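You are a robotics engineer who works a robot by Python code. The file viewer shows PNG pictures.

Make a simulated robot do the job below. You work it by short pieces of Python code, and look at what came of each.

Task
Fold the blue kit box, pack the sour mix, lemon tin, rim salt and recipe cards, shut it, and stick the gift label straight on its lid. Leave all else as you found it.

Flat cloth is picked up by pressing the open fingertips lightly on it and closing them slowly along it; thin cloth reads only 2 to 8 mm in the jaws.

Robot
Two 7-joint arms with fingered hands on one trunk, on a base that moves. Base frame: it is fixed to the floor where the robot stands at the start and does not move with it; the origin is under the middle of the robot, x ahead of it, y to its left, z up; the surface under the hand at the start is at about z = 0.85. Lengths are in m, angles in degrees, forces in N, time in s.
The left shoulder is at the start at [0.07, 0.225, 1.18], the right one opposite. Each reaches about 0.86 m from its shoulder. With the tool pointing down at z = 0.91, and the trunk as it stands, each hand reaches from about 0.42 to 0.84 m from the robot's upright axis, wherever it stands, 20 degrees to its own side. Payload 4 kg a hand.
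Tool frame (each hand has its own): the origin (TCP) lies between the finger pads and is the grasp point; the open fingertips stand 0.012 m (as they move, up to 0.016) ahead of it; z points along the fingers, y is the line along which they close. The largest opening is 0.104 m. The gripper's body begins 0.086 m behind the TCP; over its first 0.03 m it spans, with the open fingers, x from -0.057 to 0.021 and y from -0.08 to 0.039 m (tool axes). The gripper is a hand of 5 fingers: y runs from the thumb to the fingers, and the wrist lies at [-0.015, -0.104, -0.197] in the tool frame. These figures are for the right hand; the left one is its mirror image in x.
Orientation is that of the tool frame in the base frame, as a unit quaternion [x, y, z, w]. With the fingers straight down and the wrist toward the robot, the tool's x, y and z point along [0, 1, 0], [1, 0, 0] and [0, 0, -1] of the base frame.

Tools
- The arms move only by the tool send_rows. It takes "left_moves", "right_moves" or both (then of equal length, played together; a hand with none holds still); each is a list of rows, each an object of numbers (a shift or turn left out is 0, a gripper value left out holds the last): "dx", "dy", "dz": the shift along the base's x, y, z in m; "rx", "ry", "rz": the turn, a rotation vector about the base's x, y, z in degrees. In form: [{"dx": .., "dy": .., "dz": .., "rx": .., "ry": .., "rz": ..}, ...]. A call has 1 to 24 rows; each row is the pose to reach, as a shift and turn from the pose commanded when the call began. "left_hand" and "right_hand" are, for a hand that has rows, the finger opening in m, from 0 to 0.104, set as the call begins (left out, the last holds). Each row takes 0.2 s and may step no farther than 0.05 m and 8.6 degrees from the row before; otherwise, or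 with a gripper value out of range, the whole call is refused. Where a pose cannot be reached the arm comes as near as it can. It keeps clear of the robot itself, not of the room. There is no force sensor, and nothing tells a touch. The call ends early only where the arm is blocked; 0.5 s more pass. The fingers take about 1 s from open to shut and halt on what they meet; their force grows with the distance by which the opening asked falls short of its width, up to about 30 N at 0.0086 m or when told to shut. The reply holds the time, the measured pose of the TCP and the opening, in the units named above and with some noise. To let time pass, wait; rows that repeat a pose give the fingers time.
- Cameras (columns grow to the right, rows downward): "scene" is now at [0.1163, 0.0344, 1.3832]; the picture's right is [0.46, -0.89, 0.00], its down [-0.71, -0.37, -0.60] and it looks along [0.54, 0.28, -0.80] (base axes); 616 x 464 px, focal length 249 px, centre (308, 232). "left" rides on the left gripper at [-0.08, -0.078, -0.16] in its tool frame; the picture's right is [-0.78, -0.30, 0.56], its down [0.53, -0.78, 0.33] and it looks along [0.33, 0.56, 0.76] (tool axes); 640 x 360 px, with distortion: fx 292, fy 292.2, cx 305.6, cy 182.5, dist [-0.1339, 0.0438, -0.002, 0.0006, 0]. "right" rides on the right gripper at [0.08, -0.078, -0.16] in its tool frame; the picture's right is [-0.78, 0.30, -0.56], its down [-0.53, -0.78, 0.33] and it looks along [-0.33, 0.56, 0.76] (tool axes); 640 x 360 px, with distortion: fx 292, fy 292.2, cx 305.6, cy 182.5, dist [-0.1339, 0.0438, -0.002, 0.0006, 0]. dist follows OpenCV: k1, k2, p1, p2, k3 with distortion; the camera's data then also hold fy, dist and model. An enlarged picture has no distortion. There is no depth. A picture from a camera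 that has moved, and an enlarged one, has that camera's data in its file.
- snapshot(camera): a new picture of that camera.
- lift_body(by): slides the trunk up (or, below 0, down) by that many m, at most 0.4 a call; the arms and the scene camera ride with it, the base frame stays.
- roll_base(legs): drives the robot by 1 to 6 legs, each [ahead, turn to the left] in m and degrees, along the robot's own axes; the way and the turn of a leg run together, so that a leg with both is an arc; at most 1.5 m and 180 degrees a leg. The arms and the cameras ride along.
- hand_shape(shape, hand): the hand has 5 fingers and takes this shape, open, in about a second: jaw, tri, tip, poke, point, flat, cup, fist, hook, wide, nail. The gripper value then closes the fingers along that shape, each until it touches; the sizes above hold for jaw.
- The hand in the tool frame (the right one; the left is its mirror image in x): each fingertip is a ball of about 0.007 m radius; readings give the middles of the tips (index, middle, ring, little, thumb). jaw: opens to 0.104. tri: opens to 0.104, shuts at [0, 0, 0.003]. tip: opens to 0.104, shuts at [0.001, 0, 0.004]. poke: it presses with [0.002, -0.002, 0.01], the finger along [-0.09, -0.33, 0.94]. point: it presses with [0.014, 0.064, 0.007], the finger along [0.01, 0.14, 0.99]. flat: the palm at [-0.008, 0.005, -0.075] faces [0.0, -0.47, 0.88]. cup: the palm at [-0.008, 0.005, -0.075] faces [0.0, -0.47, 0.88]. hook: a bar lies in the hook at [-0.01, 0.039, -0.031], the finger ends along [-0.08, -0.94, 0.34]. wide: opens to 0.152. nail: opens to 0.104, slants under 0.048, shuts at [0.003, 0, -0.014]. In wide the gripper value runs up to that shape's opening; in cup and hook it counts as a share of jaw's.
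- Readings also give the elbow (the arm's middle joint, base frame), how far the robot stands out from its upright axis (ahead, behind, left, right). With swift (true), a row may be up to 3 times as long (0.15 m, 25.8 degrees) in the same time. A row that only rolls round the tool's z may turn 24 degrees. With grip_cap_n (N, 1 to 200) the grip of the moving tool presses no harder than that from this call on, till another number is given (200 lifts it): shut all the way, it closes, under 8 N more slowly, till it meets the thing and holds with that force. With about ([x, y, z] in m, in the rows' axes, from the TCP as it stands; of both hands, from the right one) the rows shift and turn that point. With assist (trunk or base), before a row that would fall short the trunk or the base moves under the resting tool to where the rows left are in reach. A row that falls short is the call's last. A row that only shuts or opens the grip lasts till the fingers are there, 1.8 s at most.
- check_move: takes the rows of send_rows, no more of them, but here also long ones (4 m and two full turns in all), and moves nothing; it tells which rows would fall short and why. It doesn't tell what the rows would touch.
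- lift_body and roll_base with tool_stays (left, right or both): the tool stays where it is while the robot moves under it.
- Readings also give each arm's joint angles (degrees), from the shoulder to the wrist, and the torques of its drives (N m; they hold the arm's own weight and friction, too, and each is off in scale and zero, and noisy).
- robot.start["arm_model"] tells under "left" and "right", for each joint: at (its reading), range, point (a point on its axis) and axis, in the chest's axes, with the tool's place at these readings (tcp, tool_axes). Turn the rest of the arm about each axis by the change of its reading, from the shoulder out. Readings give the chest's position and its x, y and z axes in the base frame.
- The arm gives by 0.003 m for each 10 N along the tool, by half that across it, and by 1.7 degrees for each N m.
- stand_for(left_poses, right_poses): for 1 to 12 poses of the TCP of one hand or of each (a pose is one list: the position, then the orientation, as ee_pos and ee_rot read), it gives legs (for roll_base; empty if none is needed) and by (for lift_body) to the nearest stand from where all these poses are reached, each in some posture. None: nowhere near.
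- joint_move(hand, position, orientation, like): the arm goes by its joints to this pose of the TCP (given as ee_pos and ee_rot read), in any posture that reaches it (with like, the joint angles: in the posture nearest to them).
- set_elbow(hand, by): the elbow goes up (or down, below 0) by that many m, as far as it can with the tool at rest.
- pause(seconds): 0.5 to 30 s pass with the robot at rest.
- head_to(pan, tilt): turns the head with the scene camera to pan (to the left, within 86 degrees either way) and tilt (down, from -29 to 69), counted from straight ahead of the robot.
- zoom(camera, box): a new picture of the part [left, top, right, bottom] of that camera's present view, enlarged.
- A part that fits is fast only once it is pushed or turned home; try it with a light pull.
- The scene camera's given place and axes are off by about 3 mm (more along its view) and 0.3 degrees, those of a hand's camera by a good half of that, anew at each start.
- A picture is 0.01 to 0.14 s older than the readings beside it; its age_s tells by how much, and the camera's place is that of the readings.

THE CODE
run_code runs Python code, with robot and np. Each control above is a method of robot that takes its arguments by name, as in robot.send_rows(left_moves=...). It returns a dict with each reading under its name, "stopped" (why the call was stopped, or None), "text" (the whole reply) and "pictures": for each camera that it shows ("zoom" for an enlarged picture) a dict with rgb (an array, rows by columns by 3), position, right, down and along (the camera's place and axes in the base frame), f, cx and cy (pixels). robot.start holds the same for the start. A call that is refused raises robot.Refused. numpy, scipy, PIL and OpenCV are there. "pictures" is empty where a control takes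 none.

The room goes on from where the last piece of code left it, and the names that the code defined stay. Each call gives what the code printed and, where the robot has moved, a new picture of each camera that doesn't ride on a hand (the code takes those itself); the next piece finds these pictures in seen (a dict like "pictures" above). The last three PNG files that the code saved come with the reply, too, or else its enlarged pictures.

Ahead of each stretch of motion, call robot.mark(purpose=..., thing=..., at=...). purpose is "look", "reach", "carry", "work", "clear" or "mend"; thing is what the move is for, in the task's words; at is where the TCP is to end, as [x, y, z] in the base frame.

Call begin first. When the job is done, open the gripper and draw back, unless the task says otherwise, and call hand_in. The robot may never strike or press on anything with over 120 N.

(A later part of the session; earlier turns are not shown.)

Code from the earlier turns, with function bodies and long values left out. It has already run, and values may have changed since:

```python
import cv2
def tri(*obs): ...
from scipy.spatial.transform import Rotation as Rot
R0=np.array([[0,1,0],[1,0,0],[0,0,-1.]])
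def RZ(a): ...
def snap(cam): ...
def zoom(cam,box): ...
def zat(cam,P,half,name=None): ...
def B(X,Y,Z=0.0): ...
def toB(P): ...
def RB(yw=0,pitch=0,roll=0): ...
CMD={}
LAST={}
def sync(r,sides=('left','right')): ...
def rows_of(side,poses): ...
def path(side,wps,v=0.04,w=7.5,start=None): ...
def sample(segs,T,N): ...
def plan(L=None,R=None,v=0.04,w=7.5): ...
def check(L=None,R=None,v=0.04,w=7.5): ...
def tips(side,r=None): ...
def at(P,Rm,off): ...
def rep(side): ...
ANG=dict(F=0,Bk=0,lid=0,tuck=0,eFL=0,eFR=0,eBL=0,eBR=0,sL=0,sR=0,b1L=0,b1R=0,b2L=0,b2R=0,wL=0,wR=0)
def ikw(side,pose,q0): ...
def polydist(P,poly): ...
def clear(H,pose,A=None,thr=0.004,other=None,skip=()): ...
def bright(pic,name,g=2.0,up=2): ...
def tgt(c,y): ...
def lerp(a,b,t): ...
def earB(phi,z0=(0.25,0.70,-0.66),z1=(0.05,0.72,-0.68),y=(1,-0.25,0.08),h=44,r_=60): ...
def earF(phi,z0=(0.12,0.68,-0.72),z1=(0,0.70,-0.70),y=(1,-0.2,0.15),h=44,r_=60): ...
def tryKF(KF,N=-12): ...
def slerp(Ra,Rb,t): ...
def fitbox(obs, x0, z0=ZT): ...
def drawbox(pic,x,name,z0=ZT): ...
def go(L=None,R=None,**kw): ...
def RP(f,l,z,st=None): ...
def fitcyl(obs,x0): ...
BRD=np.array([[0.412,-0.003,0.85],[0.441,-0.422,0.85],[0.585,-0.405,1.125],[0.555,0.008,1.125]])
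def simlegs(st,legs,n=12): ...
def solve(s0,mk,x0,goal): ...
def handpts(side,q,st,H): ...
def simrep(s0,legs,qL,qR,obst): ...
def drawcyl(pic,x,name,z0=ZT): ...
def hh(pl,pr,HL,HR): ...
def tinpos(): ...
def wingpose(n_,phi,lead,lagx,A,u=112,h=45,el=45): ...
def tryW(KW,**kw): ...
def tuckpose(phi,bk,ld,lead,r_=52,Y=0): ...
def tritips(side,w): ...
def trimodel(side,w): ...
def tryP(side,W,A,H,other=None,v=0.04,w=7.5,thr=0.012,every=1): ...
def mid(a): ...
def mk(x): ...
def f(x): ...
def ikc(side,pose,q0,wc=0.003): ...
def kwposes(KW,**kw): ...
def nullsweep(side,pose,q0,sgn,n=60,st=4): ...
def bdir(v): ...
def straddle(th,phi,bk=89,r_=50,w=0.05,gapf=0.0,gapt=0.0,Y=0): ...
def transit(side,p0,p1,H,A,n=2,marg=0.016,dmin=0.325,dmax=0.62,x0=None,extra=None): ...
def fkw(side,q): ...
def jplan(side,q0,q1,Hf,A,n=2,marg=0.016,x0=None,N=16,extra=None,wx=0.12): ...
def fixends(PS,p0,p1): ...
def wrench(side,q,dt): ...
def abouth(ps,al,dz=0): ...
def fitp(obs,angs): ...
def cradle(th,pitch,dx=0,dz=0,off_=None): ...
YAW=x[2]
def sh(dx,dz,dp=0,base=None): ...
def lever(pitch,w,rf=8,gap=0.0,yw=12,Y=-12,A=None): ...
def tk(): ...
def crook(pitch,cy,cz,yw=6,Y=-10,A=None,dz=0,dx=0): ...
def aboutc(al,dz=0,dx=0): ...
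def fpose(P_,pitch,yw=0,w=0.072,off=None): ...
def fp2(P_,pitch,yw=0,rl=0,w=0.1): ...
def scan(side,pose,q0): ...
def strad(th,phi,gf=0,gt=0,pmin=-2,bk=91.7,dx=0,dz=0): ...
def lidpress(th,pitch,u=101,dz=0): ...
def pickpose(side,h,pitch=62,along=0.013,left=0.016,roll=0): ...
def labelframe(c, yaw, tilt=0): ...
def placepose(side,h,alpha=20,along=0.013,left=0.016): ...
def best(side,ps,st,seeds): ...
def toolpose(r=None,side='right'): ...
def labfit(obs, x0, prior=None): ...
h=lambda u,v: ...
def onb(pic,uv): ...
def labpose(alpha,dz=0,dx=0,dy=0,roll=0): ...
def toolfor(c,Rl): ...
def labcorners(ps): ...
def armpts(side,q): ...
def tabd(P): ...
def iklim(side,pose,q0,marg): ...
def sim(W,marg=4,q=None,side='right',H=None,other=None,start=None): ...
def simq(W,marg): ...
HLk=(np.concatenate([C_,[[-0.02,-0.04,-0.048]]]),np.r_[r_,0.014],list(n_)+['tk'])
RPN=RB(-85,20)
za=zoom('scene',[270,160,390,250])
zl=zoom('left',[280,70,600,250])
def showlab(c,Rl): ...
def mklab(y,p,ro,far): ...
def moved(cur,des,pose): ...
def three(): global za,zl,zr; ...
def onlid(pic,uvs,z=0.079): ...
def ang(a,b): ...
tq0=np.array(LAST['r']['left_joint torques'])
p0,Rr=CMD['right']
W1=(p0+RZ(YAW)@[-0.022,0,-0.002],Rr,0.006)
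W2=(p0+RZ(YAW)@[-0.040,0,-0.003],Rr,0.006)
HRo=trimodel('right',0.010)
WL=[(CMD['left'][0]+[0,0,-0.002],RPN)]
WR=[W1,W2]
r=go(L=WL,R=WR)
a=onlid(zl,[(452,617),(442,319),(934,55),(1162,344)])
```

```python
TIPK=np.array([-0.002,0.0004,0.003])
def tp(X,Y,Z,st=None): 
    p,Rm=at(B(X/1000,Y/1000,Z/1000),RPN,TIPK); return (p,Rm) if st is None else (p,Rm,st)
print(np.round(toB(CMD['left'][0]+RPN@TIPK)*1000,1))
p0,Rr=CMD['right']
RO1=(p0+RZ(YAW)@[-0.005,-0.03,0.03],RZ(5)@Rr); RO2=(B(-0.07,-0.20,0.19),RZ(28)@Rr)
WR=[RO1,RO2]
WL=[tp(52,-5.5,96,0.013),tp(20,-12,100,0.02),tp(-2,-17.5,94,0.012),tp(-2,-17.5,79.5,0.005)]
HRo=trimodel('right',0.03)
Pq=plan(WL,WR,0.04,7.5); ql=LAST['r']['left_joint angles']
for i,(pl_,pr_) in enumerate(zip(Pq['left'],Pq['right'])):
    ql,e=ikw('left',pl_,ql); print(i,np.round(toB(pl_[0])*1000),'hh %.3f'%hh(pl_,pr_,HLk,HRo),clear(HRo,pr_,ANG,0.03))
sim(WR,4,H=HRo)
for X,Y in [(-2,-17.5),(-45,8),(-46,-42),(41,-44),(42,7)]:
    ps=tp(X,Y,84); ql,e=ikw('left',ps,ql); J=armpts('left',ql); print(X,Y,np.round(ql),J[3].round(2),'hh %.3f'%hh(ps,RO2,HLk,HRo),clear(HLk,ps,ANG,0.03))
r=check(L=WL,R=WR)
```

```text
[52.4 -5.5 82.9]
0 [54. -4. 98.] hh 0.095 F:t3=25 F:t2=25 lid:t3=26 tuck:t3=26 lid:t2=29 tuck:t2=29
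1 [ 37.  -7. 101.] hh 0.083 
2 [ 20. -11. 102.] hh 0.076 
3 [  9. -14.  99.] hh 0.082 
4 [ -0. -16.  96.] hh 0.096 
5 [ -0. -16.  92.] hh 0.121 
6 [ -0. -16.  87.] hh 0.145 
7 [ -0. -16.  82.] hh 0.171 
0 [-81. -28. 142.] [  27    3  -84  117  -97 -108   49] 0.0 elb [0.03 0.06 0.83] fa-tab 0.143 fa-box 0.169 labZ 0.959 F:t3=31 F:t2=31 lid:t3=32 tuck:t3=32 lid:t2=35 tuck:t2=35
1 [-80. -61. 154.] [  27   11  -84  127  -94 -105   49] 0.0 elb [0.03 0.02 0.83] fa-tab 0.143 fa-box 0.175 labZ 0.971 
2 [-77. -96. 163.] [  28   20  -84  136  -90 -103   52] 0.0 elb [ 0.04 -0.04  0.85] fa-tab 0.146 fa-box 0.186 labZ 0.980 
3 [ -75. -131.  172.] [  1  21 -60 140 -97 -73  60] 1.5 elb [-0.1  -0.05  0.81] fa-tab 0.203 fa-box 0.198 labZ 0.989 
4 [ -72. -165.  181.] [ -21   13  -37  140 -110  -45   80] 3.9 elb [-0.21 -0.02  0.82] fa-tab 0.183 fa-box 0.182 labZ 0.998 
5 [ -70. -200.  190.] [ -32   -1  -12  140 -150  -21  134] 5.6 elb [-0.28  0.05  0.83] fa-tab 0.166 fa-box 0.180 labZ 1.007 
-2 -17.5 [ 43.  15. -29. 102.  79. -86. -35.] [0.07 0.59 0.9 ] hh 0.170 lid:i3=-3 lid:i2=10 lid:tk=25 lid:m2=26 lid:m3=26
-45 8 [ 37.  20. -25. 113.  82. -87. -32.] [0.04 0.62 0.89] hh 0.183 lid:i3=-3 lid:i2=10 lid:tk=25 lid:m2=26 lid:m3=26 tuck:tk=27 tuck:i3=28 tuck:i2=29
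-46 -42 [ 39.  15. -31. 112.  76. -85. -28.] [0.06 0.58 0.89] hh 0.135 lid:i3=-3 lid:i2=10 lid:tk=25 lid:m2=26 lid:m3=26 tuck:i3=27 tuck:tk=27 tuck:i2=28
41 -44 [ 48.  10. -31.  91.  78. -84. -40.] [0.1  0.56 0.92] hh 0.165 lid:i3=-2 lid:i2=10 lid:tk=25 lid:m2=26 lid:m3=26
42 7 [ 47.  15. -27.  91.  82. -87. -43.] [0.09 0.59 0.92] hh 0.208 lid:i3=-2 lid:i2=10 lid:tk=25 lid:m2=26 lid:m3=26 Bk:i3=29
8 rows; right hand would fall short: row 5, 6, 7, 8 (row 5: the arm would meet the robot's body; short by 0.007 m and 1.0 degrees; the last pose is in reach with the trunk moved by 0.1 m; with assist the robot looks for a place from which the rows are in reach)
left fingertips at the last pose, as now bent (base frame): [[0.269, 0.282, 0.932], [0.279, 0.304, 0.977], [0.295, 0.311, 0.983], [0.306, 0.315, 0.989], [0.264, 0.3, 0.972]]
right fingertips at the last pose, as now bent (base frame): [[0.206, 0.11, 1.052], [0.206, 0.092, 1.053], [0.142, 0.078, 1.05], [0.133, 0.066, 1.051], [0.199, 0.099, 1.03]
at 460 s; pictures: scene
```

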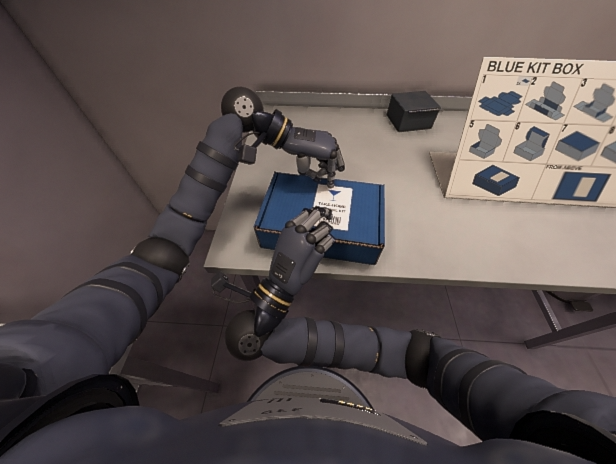

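```python
print(np.round(Rot.from_matrix(RZ(-YAW)@Rr@R0.T).as_euler('ZYX',degrees=True),1))
def simq2(W,marg=6):
    segs,T=path('right',W,0.04,7.5); N=int(np.ceil(T)); P=sample(segs,T,N); q=LAST['r']['right_joint angles']; m1=m2=m3=9; em=0; dq=0; q4=0; cl=''
    for ps in P:
        qq,e=iklim('right',ps,q,marg); dq=max(dq,np.abs(qq-q).max()); q=qq; J=armpts('right',q); fa=np.array([J[3]+(J[5]-J[3])*t for t in np.linspace(0,1,8)])
        m1=min(m1,tabd(fa).min()); em=max(em,e); q4=max(q4,q[3]); cl=clear(HRo,ps,ANG,0.02) or cl; m3=min(m3,(polydist(ps[0]+HRo[0]@ps[1].T,np.array(BRD))-HRo[1]).min())
    return N,'tab %.3f brd %.3f e %.1f dq %d q4 %d'%(m1,m3,em,dq,q4),np.round(q).astype(int).tolist(),J[3].round(2).tolist(),cl
for P_ in [(-0.03,-0.19,0.14),(0.0,-0.21,0.14),(-0.05,-0.17,0.13)]:
  for yw,pt in [(-28,70),(-15,70),(-15,55),(0,55),(-28,55)]:
    print(P_,yw,pt,simq2([(p0+RZ(YAW)@[0.0,-0.03,0.02],Rr),(B(*P_),RB(yw,pt))]))
```

```text
[-14.4 -75.8 -14.2]
(-0.03, -0.19, 0.14) -28 70 (5, 'tab 0.148 brd 0.234 e 0.0 dq 8 q4 136', [24, 29, -69, 136, -82, -107, 59], [0.02, -0.09, 0.86], '')
(-0.03, -0.19, 0.14) -15 70 (5, 'tab 0.148 brd 0.233 e 1.6 dq 35 q4 137', [-6, 21, -42, 138, -88, -67, 67], [-0.13, -0.06, 0.81], '')
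(-0.03, -0.19, 0.14) -15 55 (5, 'tab 0.148 brd 0.229 e 4.2 dq 41 q4 137', [-19, -17, -28, 138, -85, -42, 43], [-0.21, 0.15, 0.82], '')
(-0.03, -0.19, 0.14) 0 55 (6, 'tab 0.148 brd 0.228 e 6.8 dq 46 q4 137', [-26, -17, -12, 138, -57, -12, 33], [-0.24, 0.14, 0.83], '')
(-0.03, -0.19, 0.14) -28 55 (5, 'tab 0.149 brd 0.230 e 1.4 dq 26 q4 137', [1, 2, -43, 138, -82, -82, 42], [-0.1, 0.05, 0.8], '')
(0.0, -0.21, 0.14) -28 70 (6, 'tab 0.142 brd 0.201 e 0.0 dq 8 q4 134', [25, 33, -64, 135, -75, -104, 63], [0.02, -0.11, 0.87], '')
(0.0, -0.21, 0.14) -15 70 (6, 'tab 0.147 brd 0.200 e 1.0 dq 24 q4 137', [6, 34, -47, 138, -76, -78, 70], [-0.07, -0.12, 0.85], '')
(0.0, -0.21, 0.14) -15 55 (6, 'tab 0.148 brd 0.196 e 3.6 dq 40 q4 137', [-13, -17, -19, 138, -68, -39, 32], [-0.18, 0.15, 0.82], '')
(0.0, -0.21, 0.14) 0 55 (6, 'tab 0.139 brd 0.195 e 5.7 dq 67 q4 137', [-17, -17, -1, 138, -3, -18, -14], [-0.2, 0.14, 0.82], '')
(0.0, -0.21, 0.14) -28 55 (6, 'tab 0.146 brd 0.197 e 0.8 dq 16 q4 137', [14, 16, -45, 138, -69, -95, 47], [-0.02, -0.03, 0.82], '')
(-0.05, -0.17, 0.13) -28 70 (5, 'tab 0.149 brd 0.255 e 0.0 dq 7 q4 134', [23, 25, -73, 134, -87, -109, 57], [0.01, -0.07, 0.84], 'sR:t2=16 iR:t2=16 sR:t3=17 iR:t3=17 F:t3=19 F:t2=19 lid:t2=19 lid:t3=20')
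(-0.05, -0.17, 0.13) -15 70 (5, 'tab 0.149 brd 0.255 e 1.2 dq 22 q4 137', [2, 26, -57, 138, -89, -81, 66], [-0.09, -0.08, 0.82], 'sR:t3=16 sR:t2=16 iR:t2=17 iR:t3=18 F:t3=19 F:t2=19')
(-0.05, -0.17, 0.13) -15 55 (5, 'tab 0.149 brd 0.249 e 3.8 dq 32 q4 137', [-25, -17, -34, 138, -94, -42, 50], [-0.24, 0.14, 0.83], '')
(-0.05, -0.17, 0.13) 0 55 (6, 'tab 0.148 brd 0.249 e 6.5 dq 41 q4 137', [-32, -17, -20, 138, -91, -14, 62], [-0.28, 0.14, 0.85], '')
(-0.05, -0.17, 0.13) -28 55 (5, 'tab 0.149 brd 0.251 e 0.9 dq 23 q4 137', [0, 3, -49, 138, -87, -85, 44], [-0.11, 0.05, 0.79], '')
at 460 s; pictures: none, as the robot has not moved
```

```python
RO2=(B(0.0,-0.215,0.15),RB(-28,72)); WR=[(p0+RZ(YAW)@[0.0,-0.03,0.02],Rr),RO2]
Pq=plan(WL,WR,0.04,7.5)
print([ 'hh %.3f %s'%(hh(a_,b_,HLk,HRo),clear(HRo,b_,ANG,0.025)) for a_,b_ in zip(Pq['left'],Pq['right'])])
print([round(hh(tp(X,Y,84),RO2,HLk,HRo),3) for X,Y in [(-45,8),(-46,-42),(41,-44),(42,7)]], simq2(WR))
assert min(hh(a_,b_,HLk,HRo) for a_,b_ in zip(Pq['left'],Pq['right']))>0.03
r=check(L=WL,R=WR); assert 'every row' in r['text']
robot.mark(purpose='work',thing='gift label',at=[float(x) for x in WL[-1][0]])
r=go(L=WL,R=WR,rh=0.03); rep('left'); print(np.round(np.array(r['left_joint torques'])-tq0,2))
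za=zoom('scene',[250,160,400,273]); bright(za,'za.png',1.0,2)
zl=zat('left',B(0.0,-0.015,0.08),190); bright(zl,'zl.png',1.0,2)
```

```text
['hh 0.093 F:t3=21 F:t2=21 lid:t3=22 tuck:t3=22 lid:t2=24 tuck:t2=24', 'hh 0.074 F:t3=24 F:t2=24', 'hh 0.062 ', 'hh 0.069 ', 'hh 0.083 ', 'hh 0.089 ', 'hh 0.089 ', 'hh 0.086 ']
[np.float64(0.055), np.float64(0.039), np.float64(0.118), np.float64(0.134)] (6, 'tab 0.142 brd 0.202 e 0.0 dq 8 q4 135', [26, 34, -64, 135, -76, -104, 63], [0.02, -0.12, 0.87], '')
8 rows; every row is in reach
left fingertips at the last pose, as now bent (base frame): [[0.269, 0.282, 0.932], [0.279, 0.304, 0.977], [0.295, 0.311, 0.983], [0.306, 0.315, 0.989], [0.264, 0.3, 0.972]]
right fingertips at the last pose, as now bent (base frame): [[0.28, 0.089, 1.012], [0.271, 0.073, 1.012], [0.208, 0.09, 1.013], [0.195, 0.084, 1.014], [0.268, 0.084, 0.99]]
left N 8 box [ -2.2 -15.6  86.8] err [-2.1  0.4  4.6] 0.4deg w 0.0001 q [42.0, 15.5, -28.6, 102.9, 79.6, -85.4, -35.5]
right N 8 box [-2.000e-01 -2.148e+02  1.515e+02] err [-0.2  0.2  1.5] 0.3deg w 0.0272 q [16.1, 29.7, -55.1, 135.3, -79.8, -94.1, 61.2]
left tips box [[-3.8, -18.0, 85.0], [-10.1, 1.3, 124.4]] tool [[-0.0018, 0.0015, 0.0025], [-0.0063, -0.0033, -0.0413]] tq [12.25, 0.35, 2.8, 3.29, -0.05, 0.03, -0.09]
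[-3.96  0.38 -1.29 -2.17 -0.76 -0.88 -0.12]
at 462 s; pictures: scene, za.png, zl.png
```

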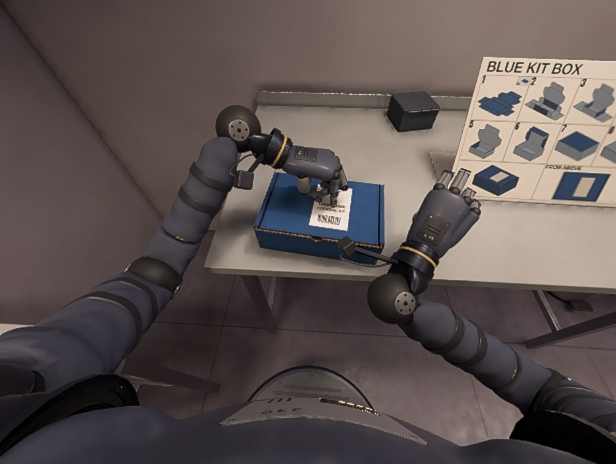

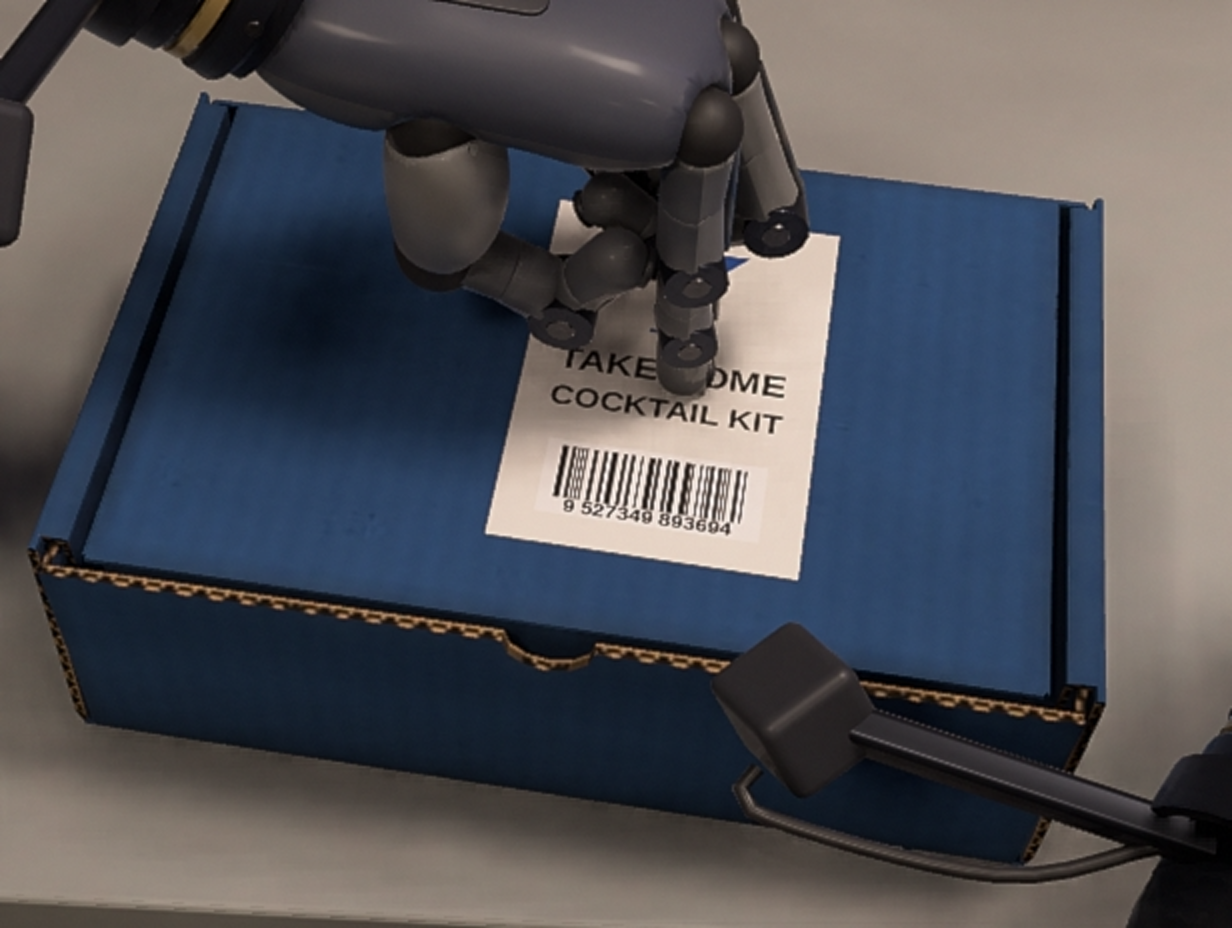

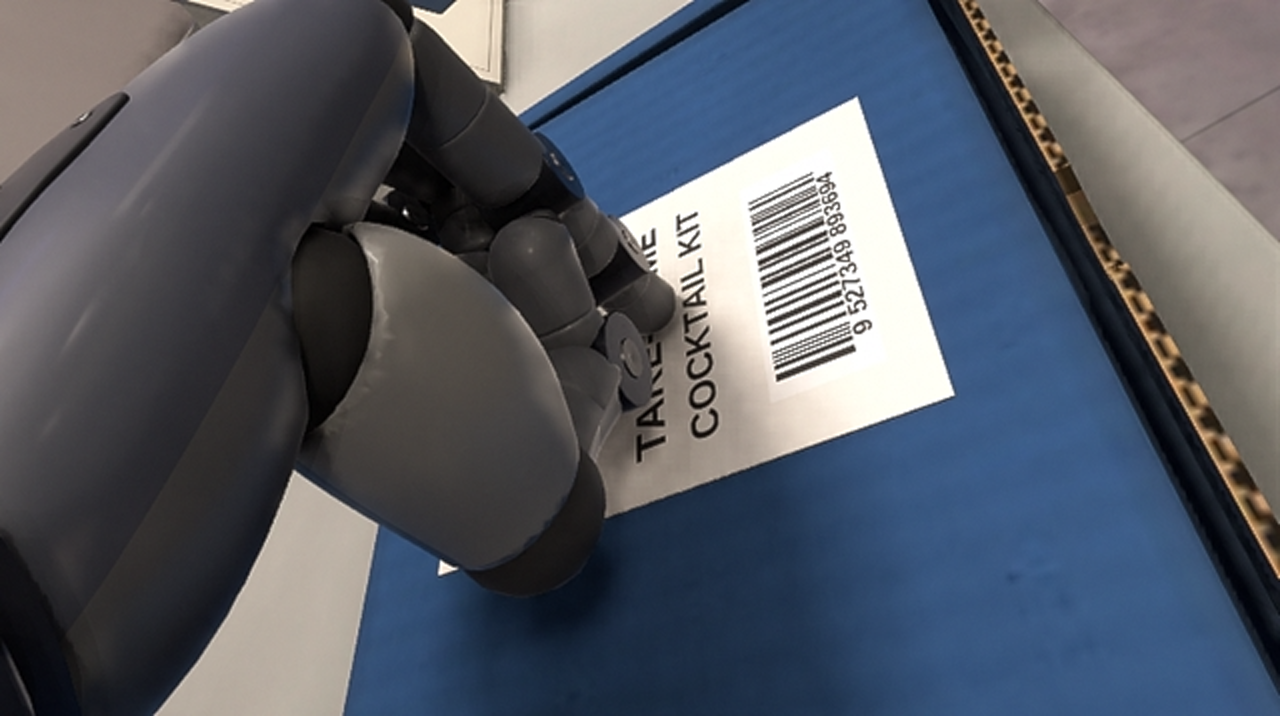

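```python
print(LAST['r']['left_elbow'])
def tq_(X,Y,Z,yw): return at(B(X/1000,Y/1000,Z/1000),RB(yw,20),TIPK)
spots=[(-44,8,-97),(-45,-41,-97),(42,-44,-88),(43,7,-85)]
cur=(-2,-17.5,-85); SEQ=[]
for X,Y,yw in spots:
    s=[tq_(cur[0],cur[1],93,cur[2])]
    n=2 if np.hypot(X-cur[0],Y-cur[1])<70 else 3
    for k in range(1,n+1):
        t=k/n; s.append(tq_(cur[0]+(X-cur[0])*t,cur[1]+(Y-cur[1])*t,99 if k<n else 95,cur[2]+(yw-cur[2])*t))
    s+=[tq_(X,Y,85,yw),tq_(X,Y,79.5,yw),tq_(X,Y,78,yw)]
    SEQ.append(s); cur=(X,Y,yw)
ql=LAST['r']['left_joint angles']
for s in SEQ:
    for ps in s:
        ql,e=ikw('left',ps,ql)
    J=armpts('left',ql); arm=np.array([J[a]+(J[b]-J[a])*t for a,b in((1,3),(3,5)) for t in np.linspace(0,1,10)])
    db=np.linalg.norm(np.stack([np.maximum(arm[:,0]+0.011,0),np.maximum(0.619-arm[:,1],0),np.maximum(arm[:,2]-0.845,0)],1),axis=1).min()
    print(np.round(ql),J[3].round(3),'bench %.3f table %.3f'%(db,tabd(arm).min()),'hh %.3f'%min(hh(ps,CMD['right'],HLk,HRo) for ps in s))
```

```text
[0.0712, 0.5917, 0.8986]
[ 41.  18. -27. 104.  89. -93. -43.] [0.06  0.605 0.897] bench 0.089 table 0.100 hh 0.054
[ 42.  13. -32. 103.  85. -90. -40.] [0.072 0.576 0.897] bench 0.107 table 0.082 hh 0.038
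[ 49.  10. -31.  88.  80. -85. -43.] [0.1   0.558 0.922] bench 0.147 table 0.083 hh 0.038
[ 47.  15. -27.  91.  82. -87. -44.] [0.086 0.59  0.918] bench 0.125 table 0.098 hh 0.122
at 462 s; pictures: none, as the robot has not moved
```

```python
def play(side,poses,**kw):
    rows=rows_of(side,poses); c_=robot.check_move(**{side+'_moves':rows}); assert 'every row' in c_['text'],c_['text'][:400]
    r=robot.send_rows(**{side+'_moves':rows},**kw); LAST['r']=r; CMD[side]=poses[-1]
    if r['stopped']: sync(r,[side]); raise RuntimeError(r['text'][:400])
    return r
for s in SEQ:
    robot.mark(purpose='work',thing='gift label',at=[float(x) for x in s[-1][0]])
    r=play('left',s); print(np.round(toB(tips('left')[0])*1000,1),'give',np.round((np.array(r['left_ee_pos'])-s[-1][0])*1000,1),np.round(np.array(r['left_joint torques'])-tq0,2))
za=zoom('scene',[250,160,400,273]); bright(za,'za.png',1.0,2)
zl=zat('left',B(0.0,-0.015,0.08),190); bright(zl,'zl.png',1.0,2)
```

```text
[-46.3   8.5  80.9] give [-2.  -0.9  3.4] [-4.24  0.87 -2.06 -2.09 -0.7  -0.92 -0.11]
[-47.4 -42.   81.7] give [-2.5 -0.5  4.3] [-4.63 -0.31 -1.82 -1.74 -0.68 -0.67 -0.19]
[ 40.3 -45.5  83.2] give [-2.1 -0.5  5.2] [-4.74  0.68 -2.25 -2.52 -1.18 -1.18 -0.24]
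[41.4  6.1 84.2] give [-1.9  0.1  6.1] [-5.45  1.77 -2.32 -2.63 -1.09 -1.34 -0.22]
at 468 s; pictures: scene, za.png, zl.png
```

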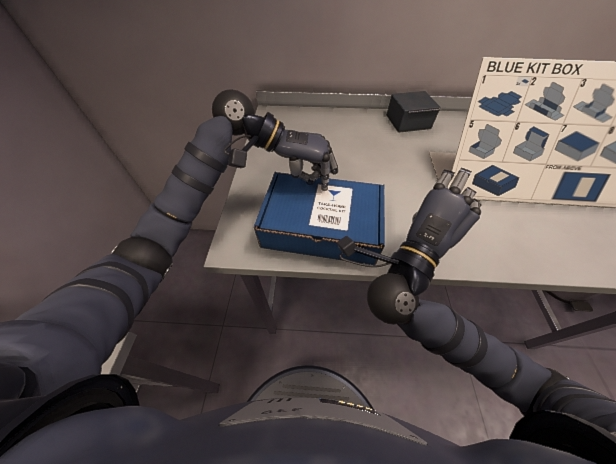

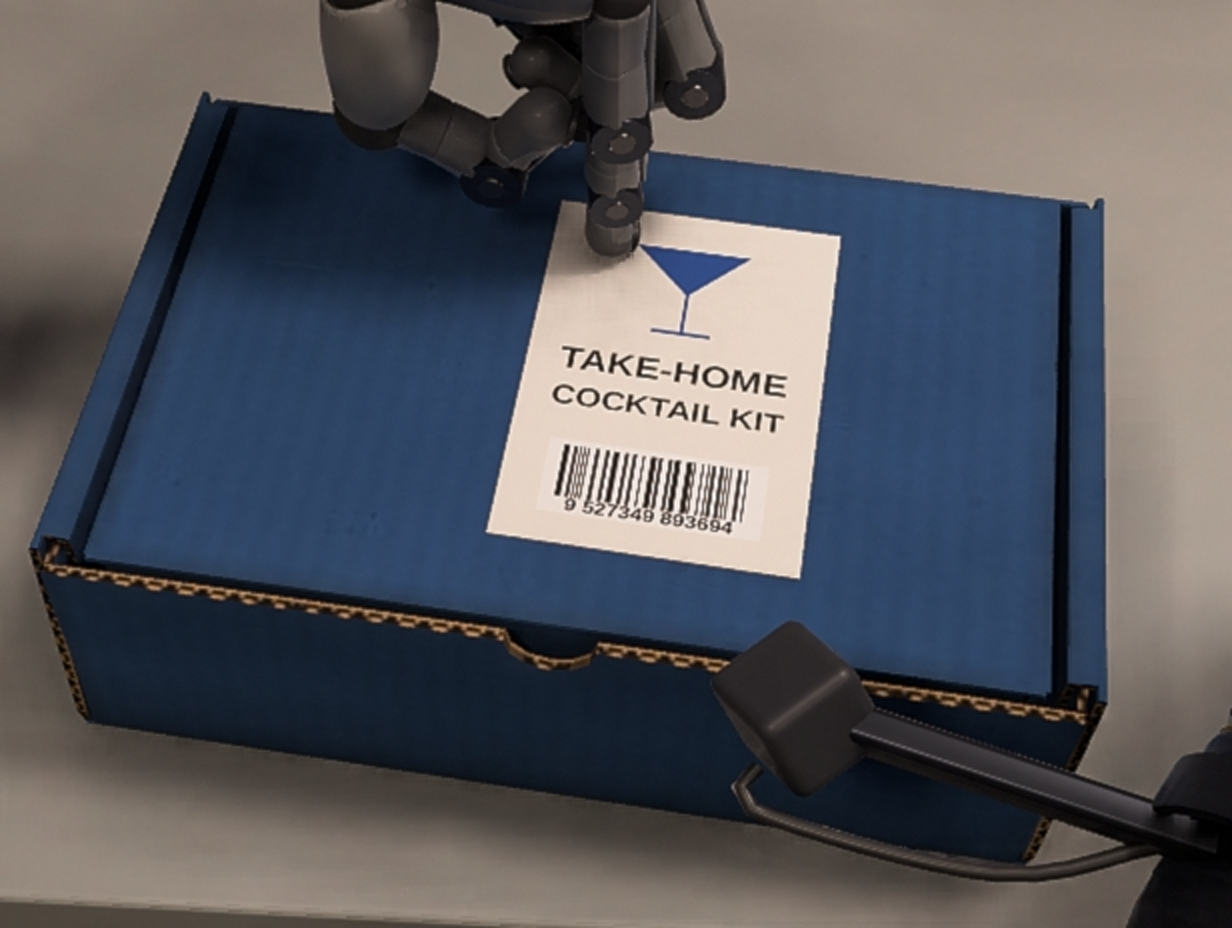

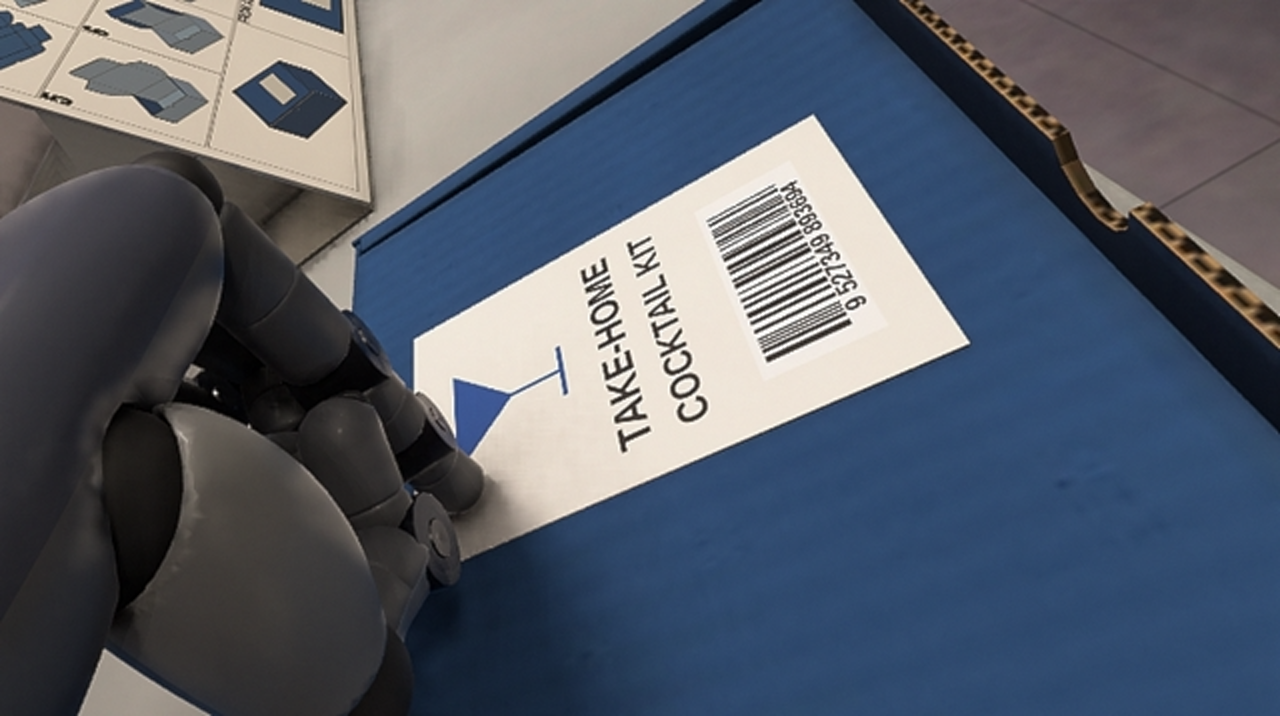

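```python
zb4=zoom('scene',[295,175,365,238])
s=[tq_(43,7,81.5,-85),tq_(47,9,81.5,-85),tq_(51,11.5,81.5,-85),tq_(54,13,81.5,-85)]
robot.mark(purpose='work',thing='gift label',at=[float(x) for x in s[-1][0]])
r=play('left',s); print(np.round(toB(tips('left')[0])*1000,1),'give',np.round((np.array(r['left_ee_pos'])-s[-1][0])*1000,1),np.round(np.array(r['left_joint torques'])-tq0,2))
za2=zoom('scene',[250,160,400,273]); bright(za2,'za2.png',1.0,2)
zl=zat('left',B(0.0,-0.015,0.08),190); bright(zl,'zl.png',1.0,2)
```

```text
[51.7 11.6 84.8] give [-2.7 -0.4  3.2] [-1.93  1.88 -0.33 -2.55 -1.06 -0.51 -0.24]
at 469 s; pictures: scene, za2.png, zl.png
```

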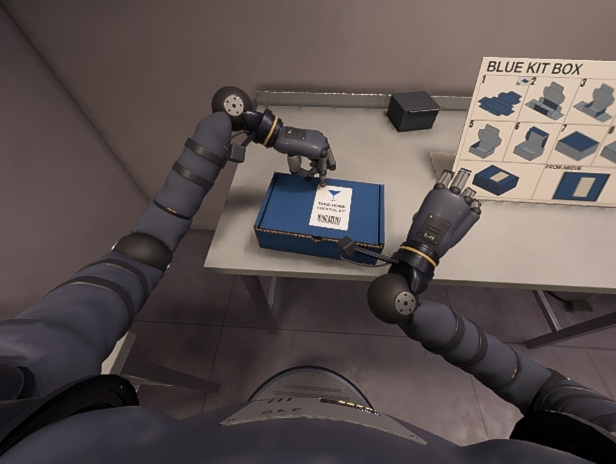

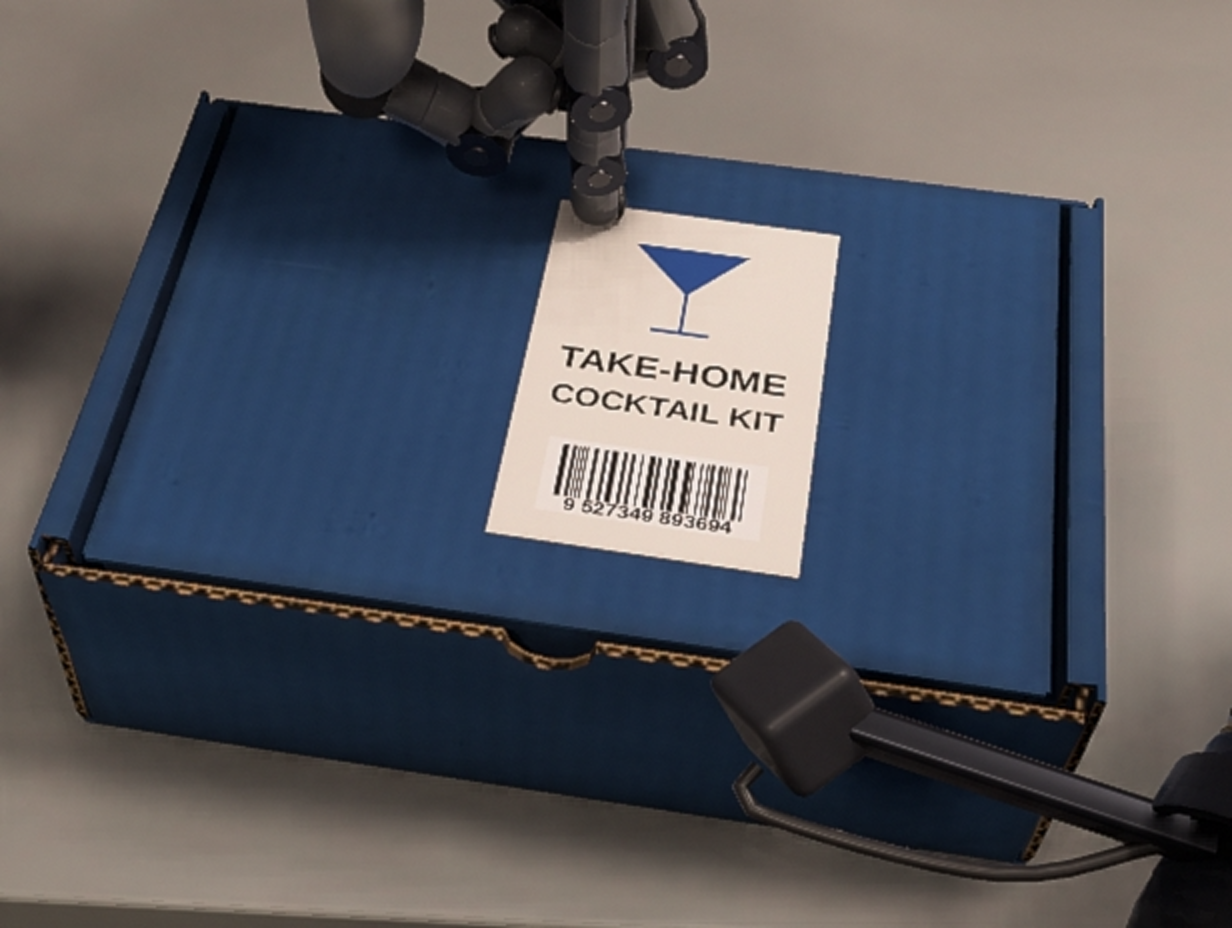

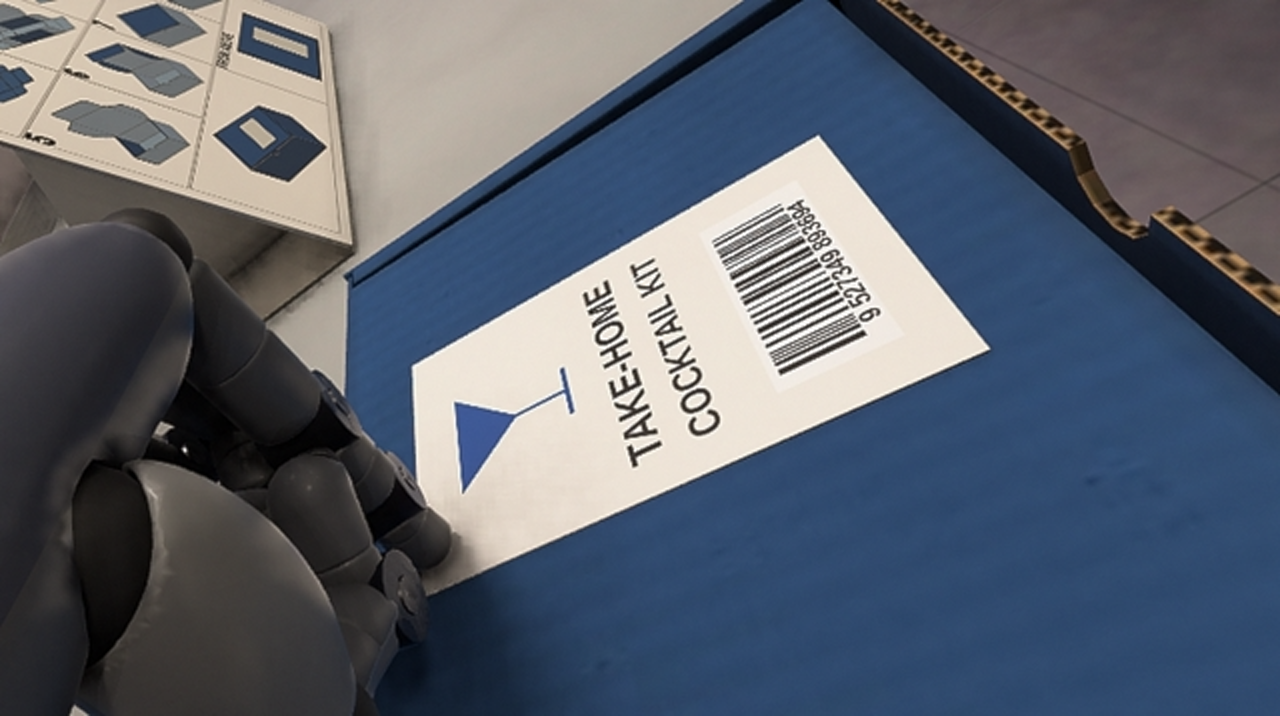

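```python
WL=[tq_(54,14,110,-85)+(0.025,),tq_(60,130,200,-75)]; WR=[(B(0.02,-0.27,0.20),RB(-28,72))]
print(simq2(WR))
ql=LAST['r']['left_joint angles']
for ps in plan(WL,WR,0.04,7.5)['left']:
    ql,e=ikw('left',ps,ql); J=armpts('left',ql); print(np.round(ql),round(e,1),J[3].round(2),clear(HLk,ps,ANG,0.03))
r=check(L=WL,R=WR); assert 'every row' in r['text']
robot.mark(purpose='clear',thing='blue kit box',at=[float(x) for x in WL[-1][0]])
r=go(L=WL,R=WR,rh=0.09,lh=0.09)
print(r['left_width'],r['right_width'],r['left_fingertips'])
za=zoom('scene',[245,160,400,277]); bright(za,'za.png',1.1,2)
s0=snap('scene'); bright(s0,'s0.png',1.0,2); l0=snap('left'); bright(l0,'l0.png',1.0,2)
```

```text
(2, 'tab 0.156 brd 0.191 e 1.4 dq 20 q4 137', [2, 13, -24, 138, -77, -63, 52], [-0.09, -0.02, 0.8], '')
[ 52.  18. -31.  89.  87. -85. -42.] 0.0 [0.1  0.61 0.95] lid:i3=19 Bk:i3=29
[ 54.  21. -29.  90.  88. -87. -40.] 0.0 [0.1  0.62 0.96] 
[ 55.  24. -26.  91.  90. -88. -38.] 0.0 [0.1  0.64 0.97] 
[ 57.  26. -24.  91.  92. -90. -36.] 0.0 [0.1  0.65 0.98] 
[ 59.  29. -21.  90.  93. -92. -35.] 0.0 [0.1  0.67 0.99] 
5 rows; every row is in reach
left fingertips at the last pose, as now bent (base frame): [[0.335, 0.427, 1.053], [0.34, 0.451, 1.098], [0.354, 0.461, 1.104], [0.365, 0.467, 1.109], [0.326, 0.445, 1.093]]
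right fingertips at the last pose, as now bent (base frame): [[0.301, 0.032, 1.072], [0.293, 0.016, 1.072], [0.228, 0.034, 1.063], [0.216, 0.028, 1.063], [0.284, 0.031, 1.03]]
left N 5 box [ 58.6 131.2 203.4] err [-2.9 -0.6  0.7] 0.5deg w 0.0001 q [59.0, 29.1, -21.1, 90.6, 93.4, -92.2, -33.9]
right N 5 box [  20.9 -270.1  200.8] err [ 0.9 -0.2  0.8] 0.1deg w 0.0925 q [19.3, 38.7, -43.9, 141.9, -65.0, -91.9, 59.1]
0.0001 0.0925 [[-0.0027, -0.0002, 0.003], [0.0088, -0.0039, -0.0462], [0.0246, -0.0076, -0.0554], [0.0368, -0.0092, -0.0611], [-0.0063, -0.0033, -0.0413]]
at 471 s; pictures: scene, za.png, s0.png, l0.png
```

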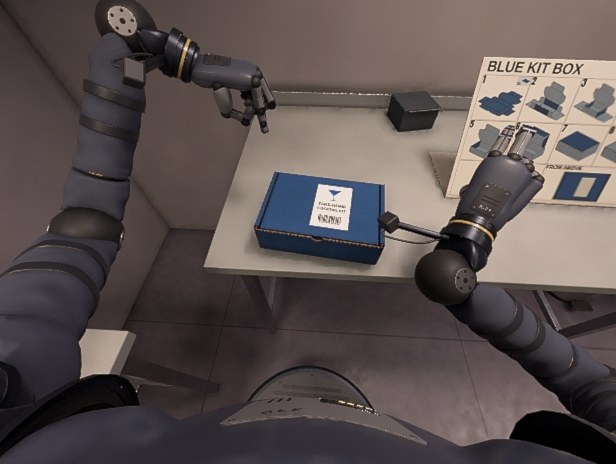

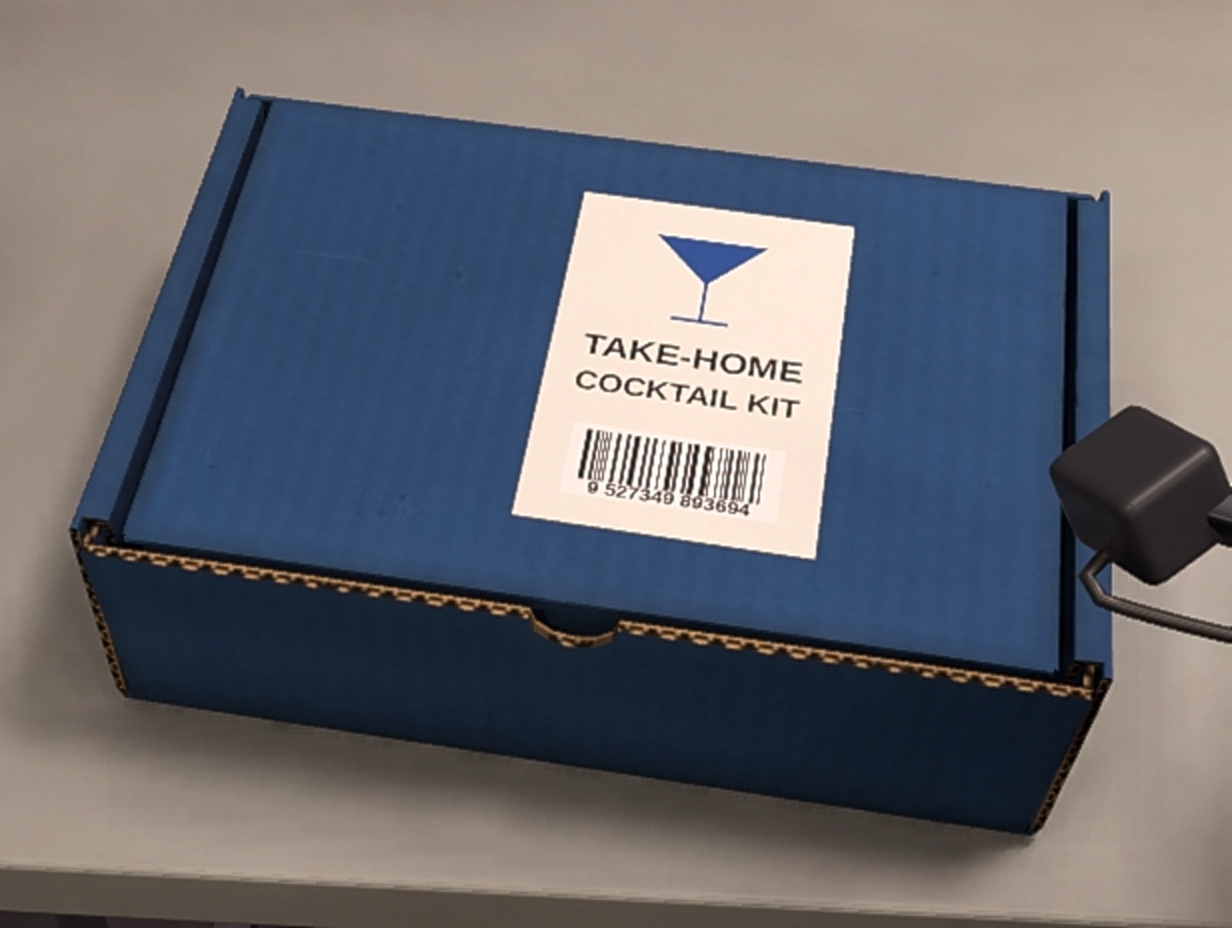

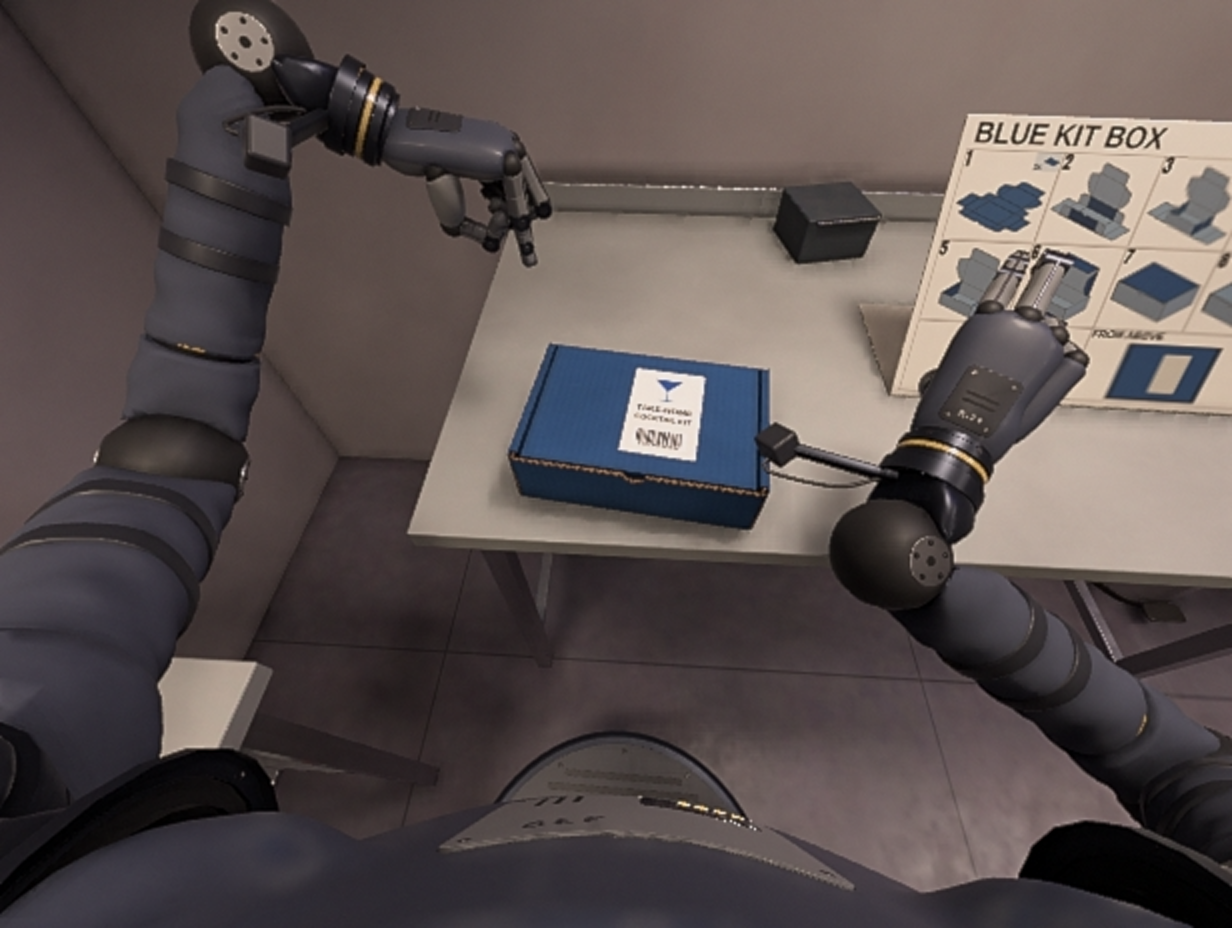

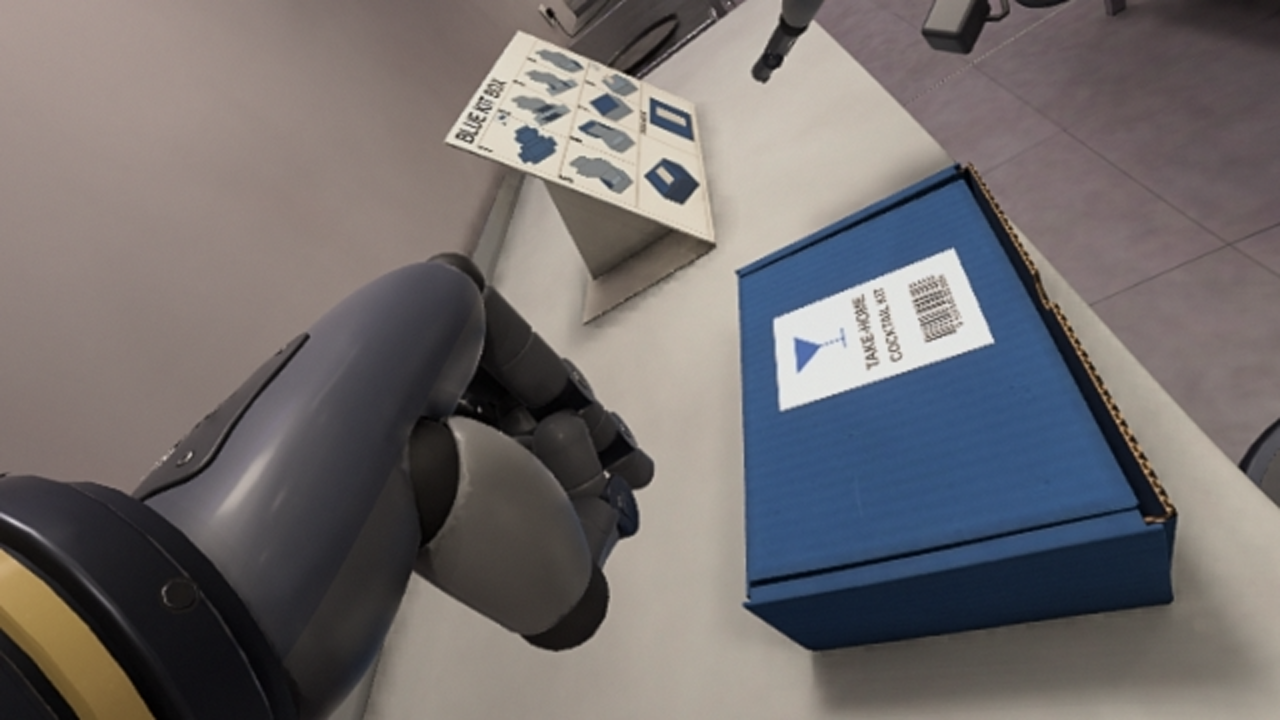

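```python
robot.mark(purpose='clear',thing='blue kit box',at=[float(x) for x in CMD['left'][0]])
r=robot.hand_shape(shape='jaw',hand='left'); LAST['r']=r; print(r['left_width'],r['right_width'])
src_=np.float32([[272,101],[1067,198],[1057,671],[124,541]]); dst_=np.float32([[80,115],[80,-115],[-80,-115],[-80,115]])
Hh=cv2.getPerspectiveTransform(src_,dst_); lab=cv2.perspectiveTransform(np.float32([[[584,192],[854,226],[816,559],[512,515]]]),Hh)[0]
print(lab.round(1),lab.mean(0),ang(lab[0],lab[1]),ang(lab[3],lab[2]),np.degrees(np.arctan2(*(lab[0]-lab[3])[::-1])),np.degrees(np.arctan2(*(lab[1]-lab[2])[::-1])))
zb=zoom('scene',[530,150,616,215]); bright(zb,'zb.png',1.2,1)
za=zoom('scene',[245,160,400,277]); bright(za,'za.png',1.1,2)
```

```text
0.0925 0.0925
[[ 59.   20. ]
 [ 58.8 -56.2]
 [-56.8 -55.2]
 [-56.   21.4]] [  1.2325716 -17.494522 ] -0.15 -0.58 -0.69075865 -0.5233806
at 472 s; pictures: scene, zb.png, za.png
```

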